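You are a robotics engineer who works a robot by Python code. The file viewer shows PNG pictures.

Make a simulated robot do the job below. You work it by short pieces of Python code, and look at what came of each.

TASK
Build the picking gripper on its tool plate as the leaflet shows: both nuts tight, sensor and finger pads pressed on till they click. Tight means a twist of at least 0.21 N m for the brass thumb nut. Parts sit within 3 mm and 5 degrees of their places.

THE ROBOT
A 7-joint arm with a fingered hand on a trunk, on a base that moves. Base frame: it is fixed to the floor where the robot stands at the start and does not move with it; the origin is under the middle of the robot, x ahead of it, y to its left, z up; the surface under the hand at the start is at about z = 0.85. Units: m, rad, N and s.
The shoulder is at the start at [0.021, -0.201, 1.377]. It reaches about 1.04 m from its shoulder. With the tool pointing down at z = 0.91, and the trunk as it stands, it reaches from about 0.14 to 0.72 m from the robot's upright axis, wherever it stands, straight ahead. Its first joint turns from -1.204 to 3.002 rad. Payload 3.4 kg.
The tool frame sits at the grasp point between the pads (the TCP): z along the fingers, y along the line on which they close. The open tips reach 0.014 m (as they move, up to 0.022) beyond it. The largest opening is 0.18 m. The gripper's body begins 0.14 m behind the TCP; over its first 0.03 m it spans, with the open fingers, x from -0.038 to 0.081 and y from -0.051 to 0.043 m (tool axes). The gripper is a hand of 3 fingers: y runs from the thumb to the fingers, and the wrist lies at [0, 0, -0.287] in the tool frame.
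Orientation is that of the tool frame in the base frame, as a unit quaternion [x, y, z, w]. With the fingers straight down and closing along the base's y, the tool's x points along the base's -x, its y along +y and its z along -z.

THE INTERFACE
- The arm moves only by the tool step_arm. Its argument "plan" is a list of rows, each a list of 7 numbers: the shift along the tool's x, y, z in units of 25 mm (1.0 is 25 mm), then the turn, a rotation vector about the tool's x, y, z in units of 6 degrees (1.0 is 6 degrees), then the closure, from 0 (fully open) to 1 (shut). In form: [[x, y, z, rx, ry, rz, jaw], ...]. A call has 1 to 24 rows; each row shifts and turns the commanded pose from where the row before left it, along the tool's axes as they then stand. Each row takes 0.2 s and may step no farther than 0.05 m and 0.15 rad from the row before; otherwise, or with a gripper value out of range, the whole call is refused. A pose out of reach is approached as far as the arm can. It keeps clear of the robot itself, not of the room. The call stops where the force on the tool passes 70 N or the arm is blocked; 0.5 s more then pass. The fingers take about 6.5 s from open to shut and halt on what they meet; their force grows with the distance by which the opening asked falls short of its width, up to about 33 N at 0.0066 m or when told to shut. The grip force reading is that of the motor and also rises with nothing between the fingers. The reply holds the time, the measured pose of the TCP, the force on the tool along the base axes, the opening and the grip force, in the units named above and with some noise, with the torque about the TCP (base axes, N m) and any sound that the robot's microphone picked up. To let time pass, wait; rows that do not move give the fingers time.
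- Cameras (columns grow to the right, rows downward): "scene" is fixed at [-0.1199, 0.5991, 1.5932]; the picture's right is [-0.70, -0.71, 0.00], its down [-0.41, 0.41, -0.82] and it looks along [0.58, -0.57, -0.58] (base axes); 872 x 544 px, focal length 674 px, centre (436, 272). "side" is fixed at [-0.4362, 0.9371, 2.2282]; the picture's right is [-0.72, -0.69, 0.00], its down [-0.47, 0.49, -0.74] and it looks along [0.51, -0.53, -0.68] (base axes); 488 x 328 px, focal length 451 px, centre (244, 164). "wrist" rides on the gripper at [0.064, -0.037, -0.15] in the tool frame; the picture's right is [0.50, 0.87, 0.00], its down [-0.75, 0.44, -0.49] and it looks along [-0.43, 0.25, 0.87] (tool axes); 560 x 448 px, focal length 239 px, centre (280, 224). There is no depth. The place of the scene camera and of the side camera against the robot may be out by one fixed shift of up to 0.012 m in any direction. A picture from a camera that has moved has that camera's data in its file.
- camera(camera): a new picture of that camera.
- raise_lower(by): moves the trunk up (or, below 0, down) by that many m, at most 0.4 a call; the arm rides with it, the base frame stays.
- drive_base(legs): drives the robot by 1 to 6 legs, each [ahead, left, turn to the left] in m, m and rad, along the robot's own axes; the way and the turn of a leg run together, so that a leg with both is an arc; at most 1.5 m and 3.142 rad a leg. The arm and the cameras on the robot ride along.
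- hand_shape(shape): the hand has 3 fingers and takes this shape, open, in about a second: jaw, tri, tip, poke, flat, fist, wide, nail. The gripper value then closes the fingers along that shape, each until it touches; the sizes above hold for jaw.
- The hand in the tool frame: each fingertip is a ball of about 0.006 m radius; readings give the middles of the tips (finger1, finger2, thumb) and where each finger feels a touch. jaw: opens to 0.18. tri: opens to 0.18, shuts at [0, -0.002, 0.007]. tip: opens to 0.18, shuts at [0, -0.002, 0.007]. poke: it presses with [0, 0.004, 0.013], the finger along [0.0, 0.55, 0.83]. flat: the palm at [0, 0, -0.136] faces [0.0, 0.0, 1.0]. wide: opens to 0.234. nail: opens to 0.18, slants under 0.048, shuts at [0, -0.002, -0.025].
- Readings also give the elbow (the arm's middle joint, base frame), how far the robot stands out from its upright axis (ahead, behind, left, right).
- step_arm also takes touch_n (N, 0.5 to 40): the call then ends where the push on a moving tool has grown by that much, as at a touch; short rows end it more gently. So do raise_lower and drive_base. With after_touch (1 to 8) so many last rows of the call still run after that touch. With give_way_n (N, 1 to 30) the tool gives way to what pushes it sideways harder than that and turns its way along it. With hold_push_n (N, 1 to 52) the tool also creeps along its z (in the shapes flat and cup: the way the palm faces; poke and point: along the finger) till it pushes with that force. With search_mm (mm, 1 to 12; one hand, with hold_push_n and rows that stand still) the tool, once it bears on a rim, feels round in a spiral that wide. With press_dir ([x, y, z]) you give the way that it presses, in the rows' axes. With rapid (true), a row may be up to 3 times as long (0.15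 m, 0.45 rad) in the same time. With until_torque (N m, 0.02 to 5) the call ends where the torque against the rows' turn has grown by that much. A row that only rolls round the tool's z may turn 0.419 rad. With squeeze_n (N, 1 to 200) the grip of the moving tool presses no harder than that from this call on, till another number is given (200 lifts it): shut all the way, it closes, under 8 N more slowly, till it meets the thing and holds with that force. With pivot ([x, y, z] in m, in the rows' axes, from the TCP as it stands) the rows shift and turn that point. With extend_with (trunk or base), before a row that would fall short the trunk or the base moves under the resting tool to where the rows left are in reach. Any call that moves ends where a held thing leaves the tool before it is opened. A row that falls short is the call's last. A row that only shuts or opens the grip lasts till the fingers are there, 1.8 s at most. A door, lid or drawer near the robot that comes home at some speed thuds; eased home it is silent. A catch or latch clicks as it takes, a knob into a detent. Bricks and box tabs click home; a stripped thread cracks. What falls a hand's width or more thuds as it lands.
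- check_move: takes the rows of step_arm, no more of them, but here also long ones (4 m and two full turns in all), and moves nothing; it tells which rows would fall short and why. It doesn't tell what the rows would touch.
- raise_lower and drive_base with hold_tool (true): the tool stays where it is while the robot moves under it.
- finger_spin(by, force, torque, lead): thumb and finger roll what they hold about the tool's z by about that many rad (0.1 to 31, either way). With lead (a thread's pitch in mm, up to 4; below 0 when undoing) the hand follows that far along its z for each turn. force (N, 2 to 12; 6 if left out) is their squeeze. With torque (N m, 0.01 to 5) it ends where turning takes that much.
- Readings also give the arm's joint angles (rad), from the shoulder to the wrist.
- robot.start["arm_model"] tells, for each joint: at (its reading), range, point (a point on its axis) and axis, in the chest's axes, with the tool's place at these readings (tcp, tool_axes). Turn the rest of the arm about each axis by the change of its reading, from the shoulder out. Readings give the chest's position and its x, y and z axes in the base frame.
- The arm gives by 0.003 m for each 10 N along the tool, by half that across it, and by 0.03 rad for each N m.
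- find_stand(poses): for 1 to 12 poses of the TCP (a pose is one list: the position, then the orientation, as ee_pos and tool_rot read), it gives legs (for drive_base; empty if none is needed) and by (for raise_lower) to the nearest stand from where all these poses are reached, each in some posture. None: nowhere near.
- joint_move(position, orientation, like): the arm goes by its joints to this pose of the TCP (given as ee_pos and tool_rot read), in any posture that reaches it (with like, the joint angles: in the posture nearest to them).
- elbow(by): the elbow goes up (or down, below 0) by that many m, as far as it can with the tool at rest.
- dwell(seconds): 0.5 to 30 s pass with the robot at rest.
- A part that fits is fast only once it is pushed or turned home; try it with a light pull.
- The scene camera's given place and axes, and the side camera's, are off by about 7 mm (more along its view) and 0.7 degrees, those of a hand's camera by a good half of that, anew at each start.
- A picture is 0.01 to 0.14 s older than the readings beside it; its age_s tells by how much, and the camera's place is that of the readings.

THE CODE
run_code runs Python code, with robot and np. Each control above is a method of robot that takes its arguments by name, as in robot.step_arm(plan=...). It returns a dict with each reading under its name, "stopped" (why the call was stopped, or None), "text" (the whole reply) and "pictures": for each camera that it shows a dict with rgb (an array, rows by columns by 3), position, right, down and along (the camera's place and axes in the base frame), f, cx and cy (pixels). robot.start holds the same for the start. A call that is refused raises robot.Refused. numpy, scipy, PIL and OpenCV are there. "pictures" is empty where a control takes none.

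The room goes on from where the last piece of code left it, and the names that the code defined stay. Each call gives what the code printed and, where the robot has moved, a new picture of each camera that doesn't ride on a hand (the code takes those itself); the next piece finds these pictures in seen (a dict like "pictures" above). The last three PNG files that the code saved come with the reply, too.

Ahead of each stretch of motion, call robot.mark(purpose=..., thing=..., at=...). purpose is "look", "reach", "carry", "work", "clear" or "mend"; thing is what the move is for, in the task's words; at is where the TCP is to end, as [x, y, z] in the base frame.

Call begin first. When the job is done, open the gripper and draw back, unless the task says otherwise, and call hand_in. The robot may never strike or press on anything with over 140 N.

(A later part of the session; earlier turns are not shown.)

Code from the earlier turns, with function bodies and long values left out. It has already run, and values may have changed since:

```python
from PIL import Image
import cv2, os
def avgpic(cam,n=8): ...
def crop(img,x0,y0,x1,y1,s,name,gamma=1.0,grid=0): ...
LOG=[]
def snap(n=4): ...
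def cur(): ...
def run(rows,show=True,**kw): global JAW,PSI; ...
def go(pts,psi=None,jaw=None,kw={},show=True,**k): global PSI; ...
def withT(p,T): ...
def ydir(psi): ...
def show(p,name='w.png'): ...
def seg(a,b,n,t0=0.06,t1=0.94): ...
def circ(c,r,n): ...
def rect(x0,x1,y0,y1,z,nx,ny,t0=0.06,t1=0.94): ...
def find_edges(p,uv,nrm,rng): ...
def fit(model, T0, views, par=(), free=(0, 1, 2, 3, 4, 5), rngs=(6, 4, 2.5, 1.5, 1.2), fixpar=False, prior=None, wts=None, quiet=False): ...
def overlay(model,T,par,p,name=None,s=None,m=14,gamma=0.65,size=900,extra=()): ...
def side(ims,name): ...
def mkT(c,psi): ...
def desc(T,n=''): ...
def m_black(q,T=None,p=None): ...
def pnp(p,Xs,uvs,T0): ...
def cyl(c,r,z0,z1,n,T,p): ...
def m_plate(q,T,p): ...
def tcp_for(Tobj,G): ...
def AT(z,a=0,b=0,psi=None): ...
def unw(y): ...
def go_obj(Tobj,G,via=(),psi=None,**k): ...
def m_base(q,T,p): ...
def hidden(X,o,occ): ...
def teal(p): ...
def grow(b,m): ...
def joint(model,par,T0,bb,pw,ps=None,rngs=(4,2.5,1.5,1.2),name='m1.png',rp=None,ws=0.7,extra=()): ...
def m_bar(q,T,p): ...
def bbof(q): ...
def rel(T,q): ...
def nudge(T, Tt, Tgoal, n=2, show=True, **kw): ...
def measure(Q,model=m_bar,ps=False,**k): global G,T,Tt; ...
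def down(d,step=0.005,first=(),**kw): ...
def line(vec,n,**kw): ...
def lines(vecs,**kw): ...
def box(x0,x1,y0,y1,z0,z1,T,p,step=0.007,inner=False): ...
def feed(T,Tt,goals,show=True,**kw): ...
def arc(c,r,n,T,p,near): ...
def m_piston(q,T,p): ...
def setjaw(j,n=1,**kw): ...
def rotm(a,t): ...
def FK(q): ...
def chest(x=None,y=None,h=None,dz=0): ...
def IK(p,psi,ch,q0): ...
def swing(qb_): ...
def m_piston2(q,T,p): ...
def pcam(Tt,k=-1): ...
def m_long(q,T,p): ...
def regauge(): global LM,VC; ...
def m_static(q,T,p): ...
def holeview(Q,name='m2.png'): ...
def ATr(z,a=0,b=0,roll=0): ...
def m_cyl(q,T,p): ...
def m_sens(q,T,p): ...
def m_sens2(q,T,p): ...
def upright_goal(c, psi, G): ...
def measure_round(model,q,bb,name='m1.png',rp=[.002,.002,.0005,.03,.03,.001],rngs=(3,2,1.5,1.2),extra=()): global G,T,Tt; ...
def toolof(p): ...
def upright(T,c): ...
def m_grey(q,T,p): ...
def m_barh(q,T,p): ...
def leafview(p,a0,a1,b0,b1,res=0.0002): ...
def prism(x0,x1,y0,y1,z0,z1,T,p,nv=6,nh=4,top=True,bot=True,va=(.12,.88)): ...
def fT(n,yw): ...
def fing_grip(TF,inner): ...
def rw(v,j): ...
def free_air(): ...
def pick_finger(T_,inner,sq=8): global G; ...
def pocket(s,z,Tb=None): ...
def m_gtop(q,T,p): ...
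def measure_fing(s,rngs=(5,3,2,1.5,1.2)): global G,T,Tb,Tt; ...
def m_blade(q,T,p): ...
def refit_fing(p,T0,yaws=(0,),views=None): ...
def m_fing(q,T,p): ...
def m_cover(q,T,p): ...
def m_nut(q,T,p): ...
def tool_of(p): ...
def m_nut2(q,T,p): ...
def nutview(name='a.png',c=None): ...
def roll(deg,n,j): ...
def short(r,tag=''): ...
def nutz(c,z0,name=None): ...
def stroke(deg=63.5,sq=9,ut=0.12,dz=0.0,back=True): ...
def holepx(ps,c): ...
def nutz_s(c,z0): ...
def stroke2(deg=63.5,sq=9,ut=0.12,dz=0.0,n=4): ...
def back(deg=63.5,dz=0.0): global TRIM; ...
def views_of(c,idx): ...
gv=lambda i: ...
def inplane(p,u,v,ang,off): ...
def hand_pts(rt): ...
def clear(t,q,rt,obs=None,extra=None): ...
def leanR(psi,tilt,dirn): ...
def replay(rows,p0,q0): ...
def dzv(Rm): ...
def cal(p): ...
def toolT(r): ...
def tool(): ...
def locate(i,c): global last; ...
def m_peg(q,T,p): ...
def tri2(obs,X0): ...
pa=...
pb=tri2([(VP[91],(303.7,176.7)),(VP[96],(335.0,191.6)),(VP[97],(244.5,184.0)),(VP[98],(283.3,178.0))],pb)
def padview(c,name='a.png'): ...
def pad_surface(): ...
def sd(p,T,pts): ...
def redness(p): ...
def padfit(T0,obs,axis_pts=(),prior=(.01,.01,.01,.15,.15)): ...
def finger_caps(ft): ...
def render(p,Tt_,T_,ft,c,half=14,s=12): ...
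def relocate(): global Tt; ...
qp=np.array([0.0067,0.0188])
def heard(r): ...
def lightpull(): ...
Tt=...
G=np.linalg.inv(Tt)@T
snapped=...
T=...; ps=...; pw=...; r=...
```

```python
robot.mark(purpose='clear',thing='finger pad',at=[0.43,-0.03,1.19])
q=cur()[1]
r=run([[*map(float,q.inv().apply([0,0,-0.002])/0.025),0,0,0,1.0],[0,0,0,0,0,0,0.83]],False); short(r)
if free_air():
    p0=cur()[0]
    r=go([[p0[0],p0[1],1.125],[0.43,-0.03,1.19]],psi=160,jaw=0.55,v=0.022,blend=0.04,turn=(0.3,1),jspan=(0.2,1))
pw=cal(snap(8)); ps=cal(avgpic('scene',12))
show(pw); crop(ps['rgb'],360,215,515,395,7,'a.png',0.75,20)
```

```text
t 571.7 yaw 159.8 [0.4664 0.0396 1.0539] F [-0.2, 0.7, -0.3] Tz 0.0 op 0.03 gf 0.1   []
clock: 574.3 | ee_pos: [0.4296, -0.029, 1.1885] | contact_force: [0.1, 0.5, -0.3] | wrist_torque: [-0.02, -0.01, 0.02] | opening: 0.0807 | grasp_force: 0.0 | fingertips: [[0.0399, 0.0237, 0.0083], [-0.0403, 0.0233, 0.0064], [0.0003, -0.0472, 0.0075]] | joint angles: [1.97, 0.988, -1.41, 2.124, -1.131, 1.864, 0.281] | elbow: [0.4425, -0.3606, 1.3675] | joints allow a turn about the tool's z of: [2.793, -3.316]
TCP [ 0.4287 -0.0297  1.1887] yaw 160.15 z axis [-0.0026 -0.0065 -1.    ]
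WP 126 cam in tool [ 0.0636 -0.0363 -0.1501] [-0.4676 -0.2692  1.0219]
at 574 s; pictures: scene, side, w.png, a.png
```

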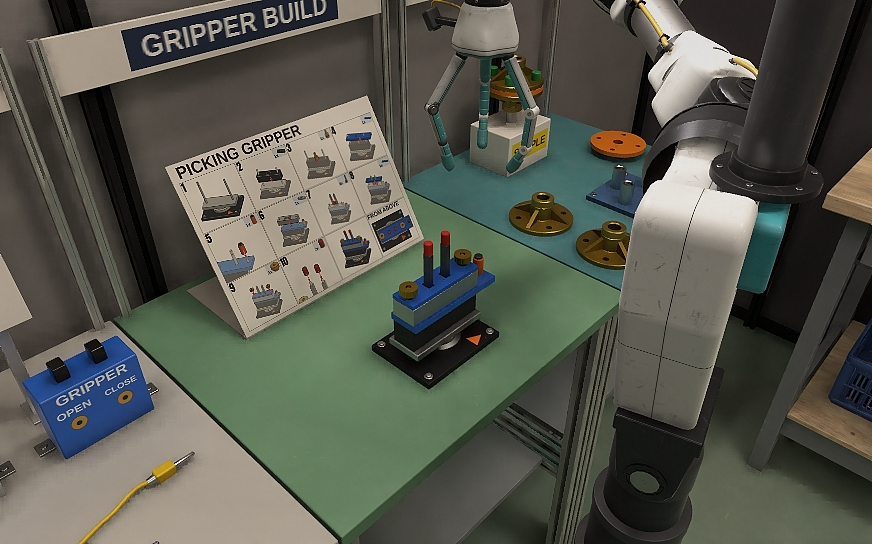

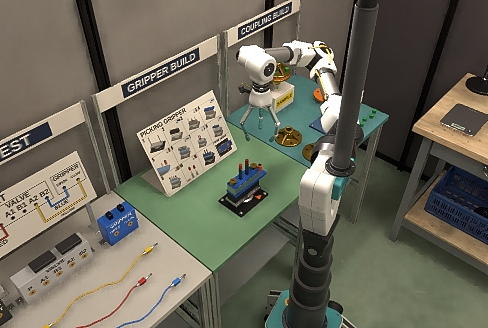

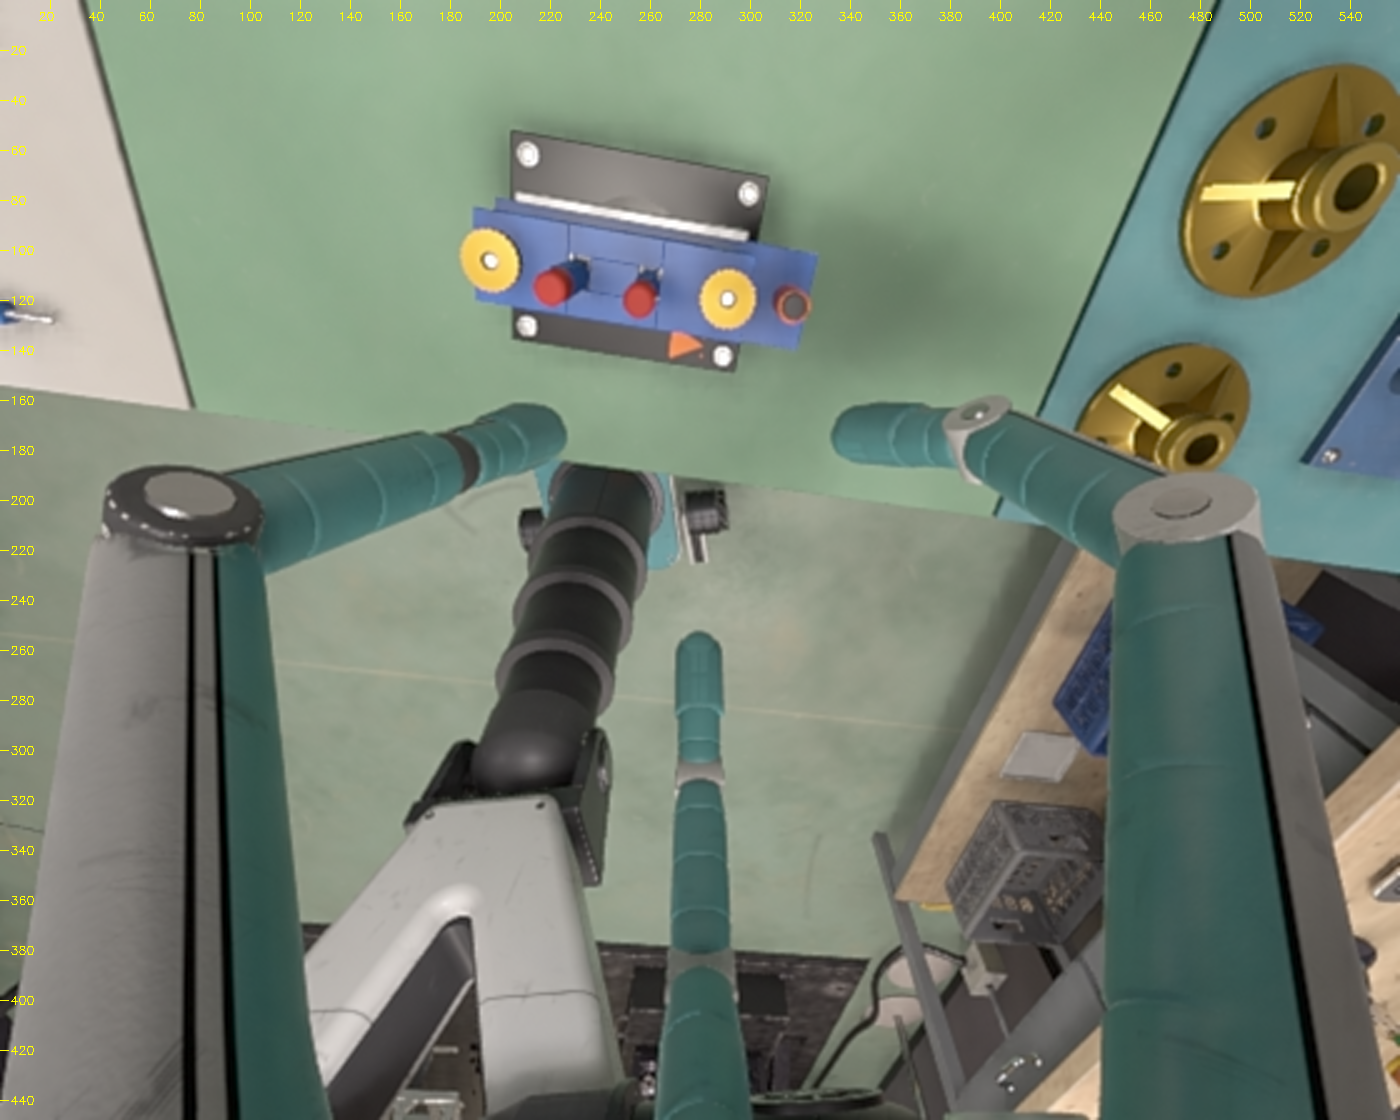

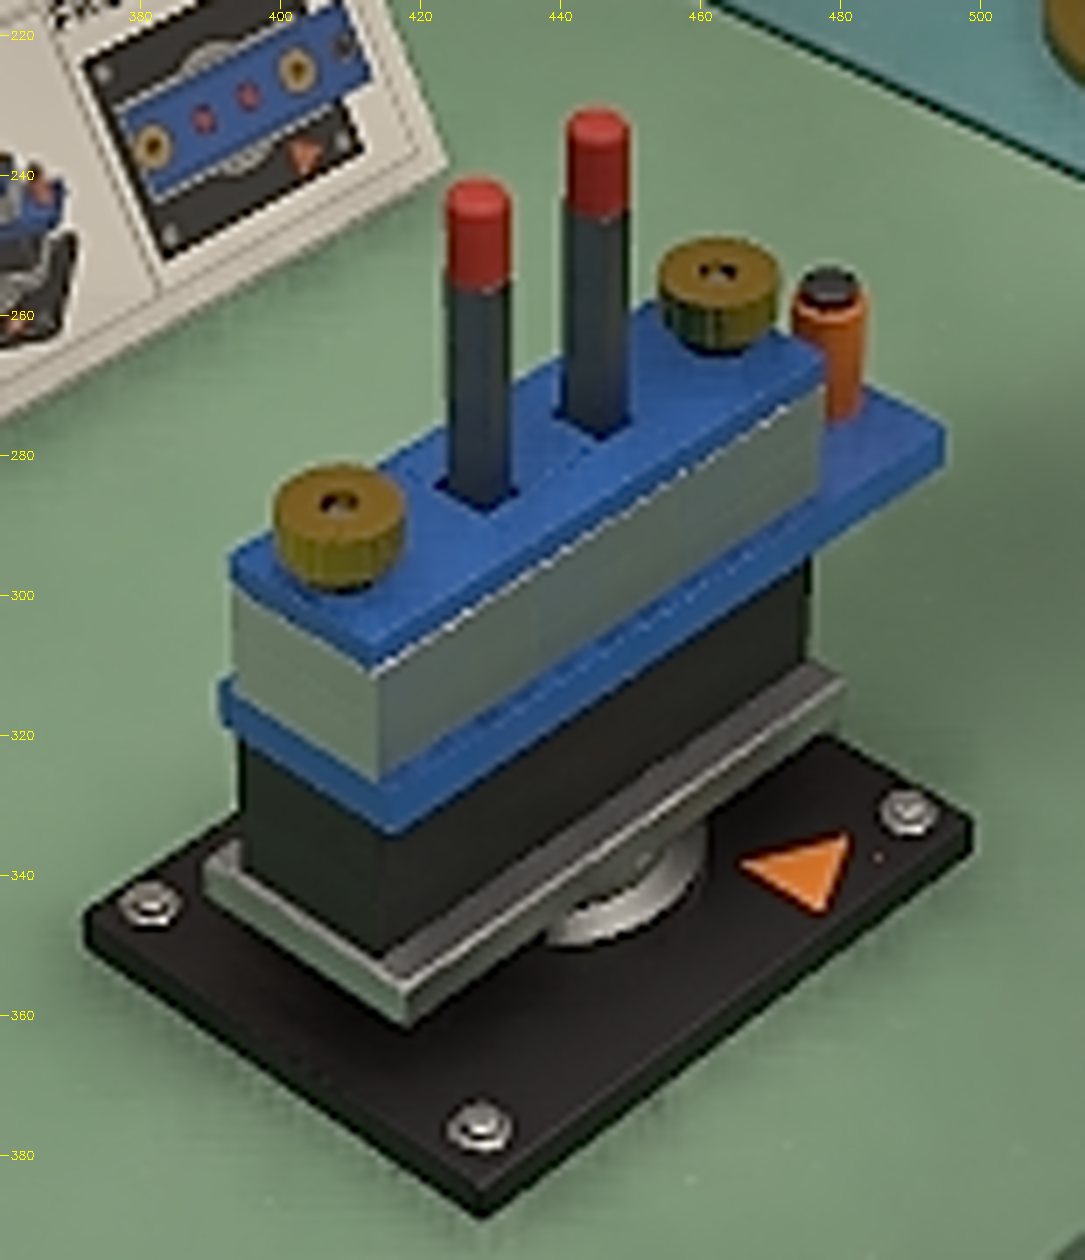

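```python
print([(l['clock'],heard(l)) for l in LOG if 'clock' in l and heard(l)])
print('max force',max(np.linalg.norm(l['contact_force']) for l in LOG if 'contact_force' in l))
for X in (pa,pb):
    Tq,_=fit(m_cyl,mkT(X-[0,0,0.0093],0),[ps,pw],qp,free=(0,1,2),fixpar=True,rngs=(2.5,1.5,1.2)); print((Tq[:3,3]-X)*1000)
s0=robot.start['pictures']['scene']['rgb'].astype(float); s1=ps['rgb'].astype(float)
Image.fromarray(np.vstack([np.hstack([s0,s1]),np.hstack([np.clip(np.abs(s1-s0)*3,0,255),cv2.resize(np.clip(np.abs(avgpic('side',6)['rgb'].astype(float)-robot.start['pictures']['side']['rgb'])*3,0,255),(872,544))])]).astype(np.uint8)).save('a.png')
```

```text
[(112.7, ['heard: snap']), (546.8, ['heard: snap']), (568.6, ['heard: snap'])]
max force 31.24899998399949
fit: n 64 med 0.20 par 
[ 0.0864 -0.468  -9.058 ]
fit: n 63 med 0.31 par 
[-0.467  -0.5291 -9.6413]
at 574 s; pictures: a.png
```

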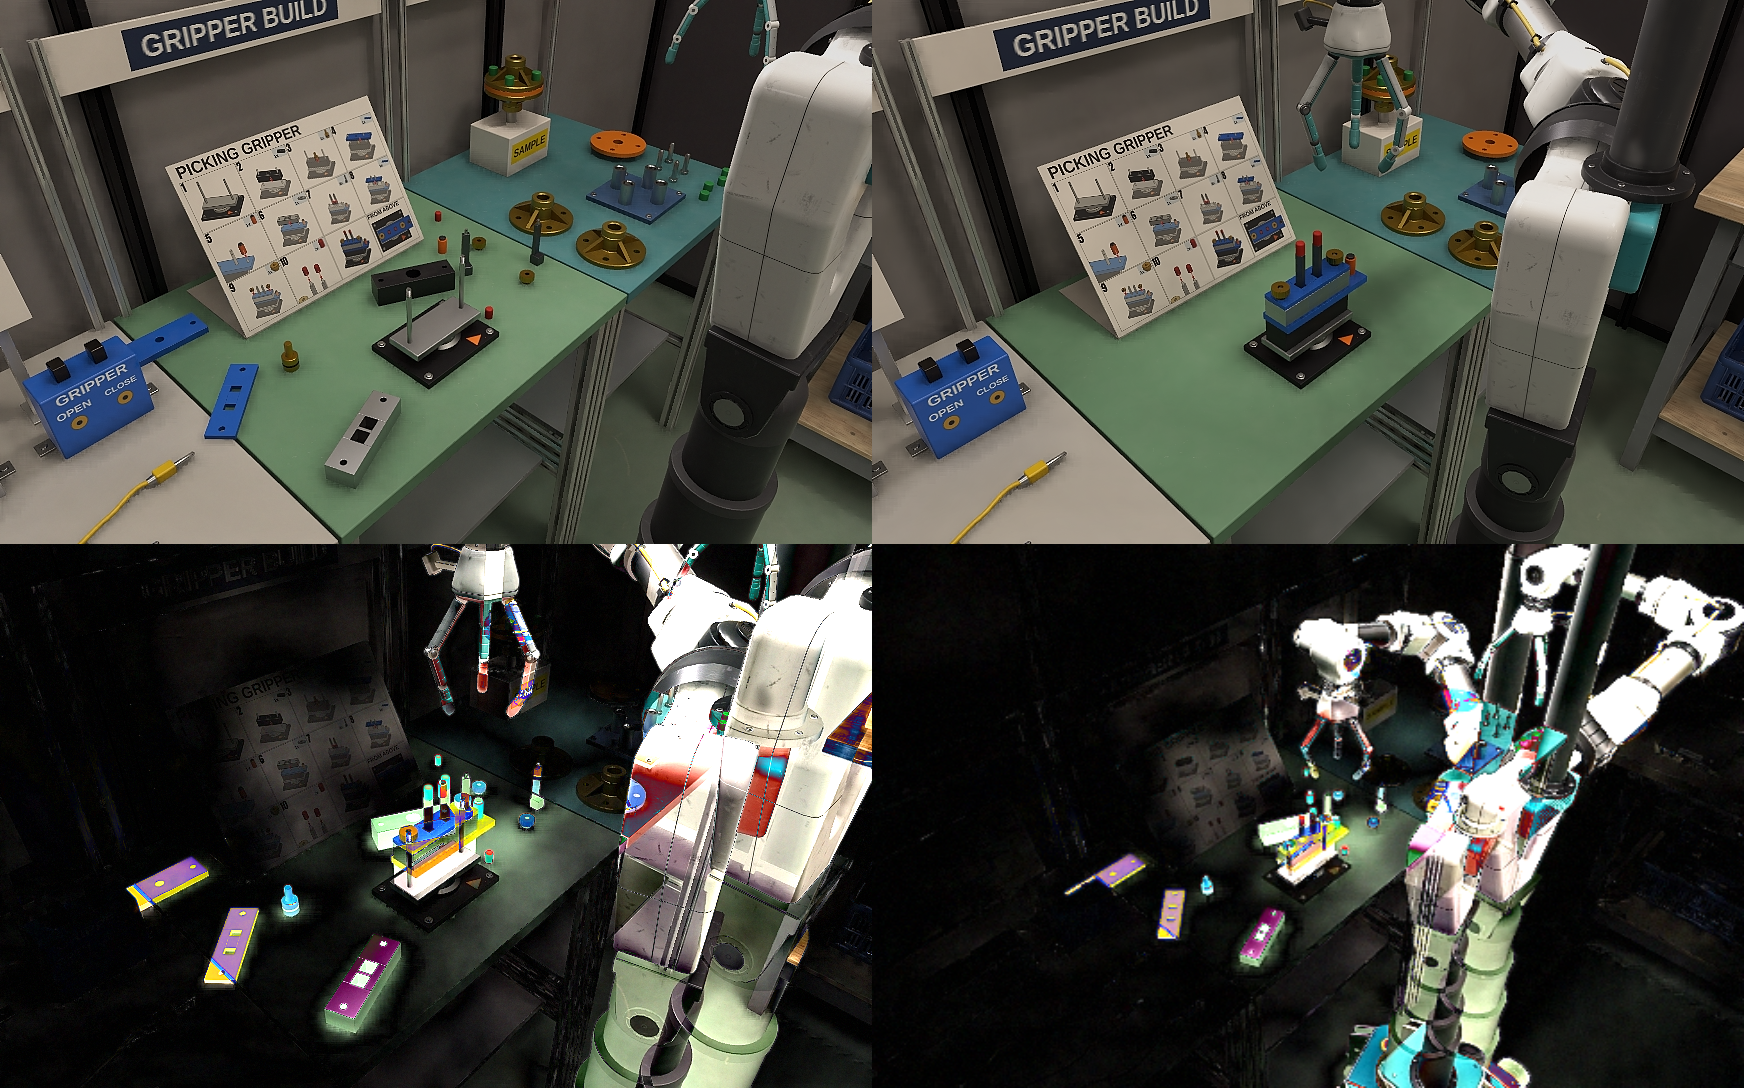

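Request:
hand_in()

```text
Handed in.
```

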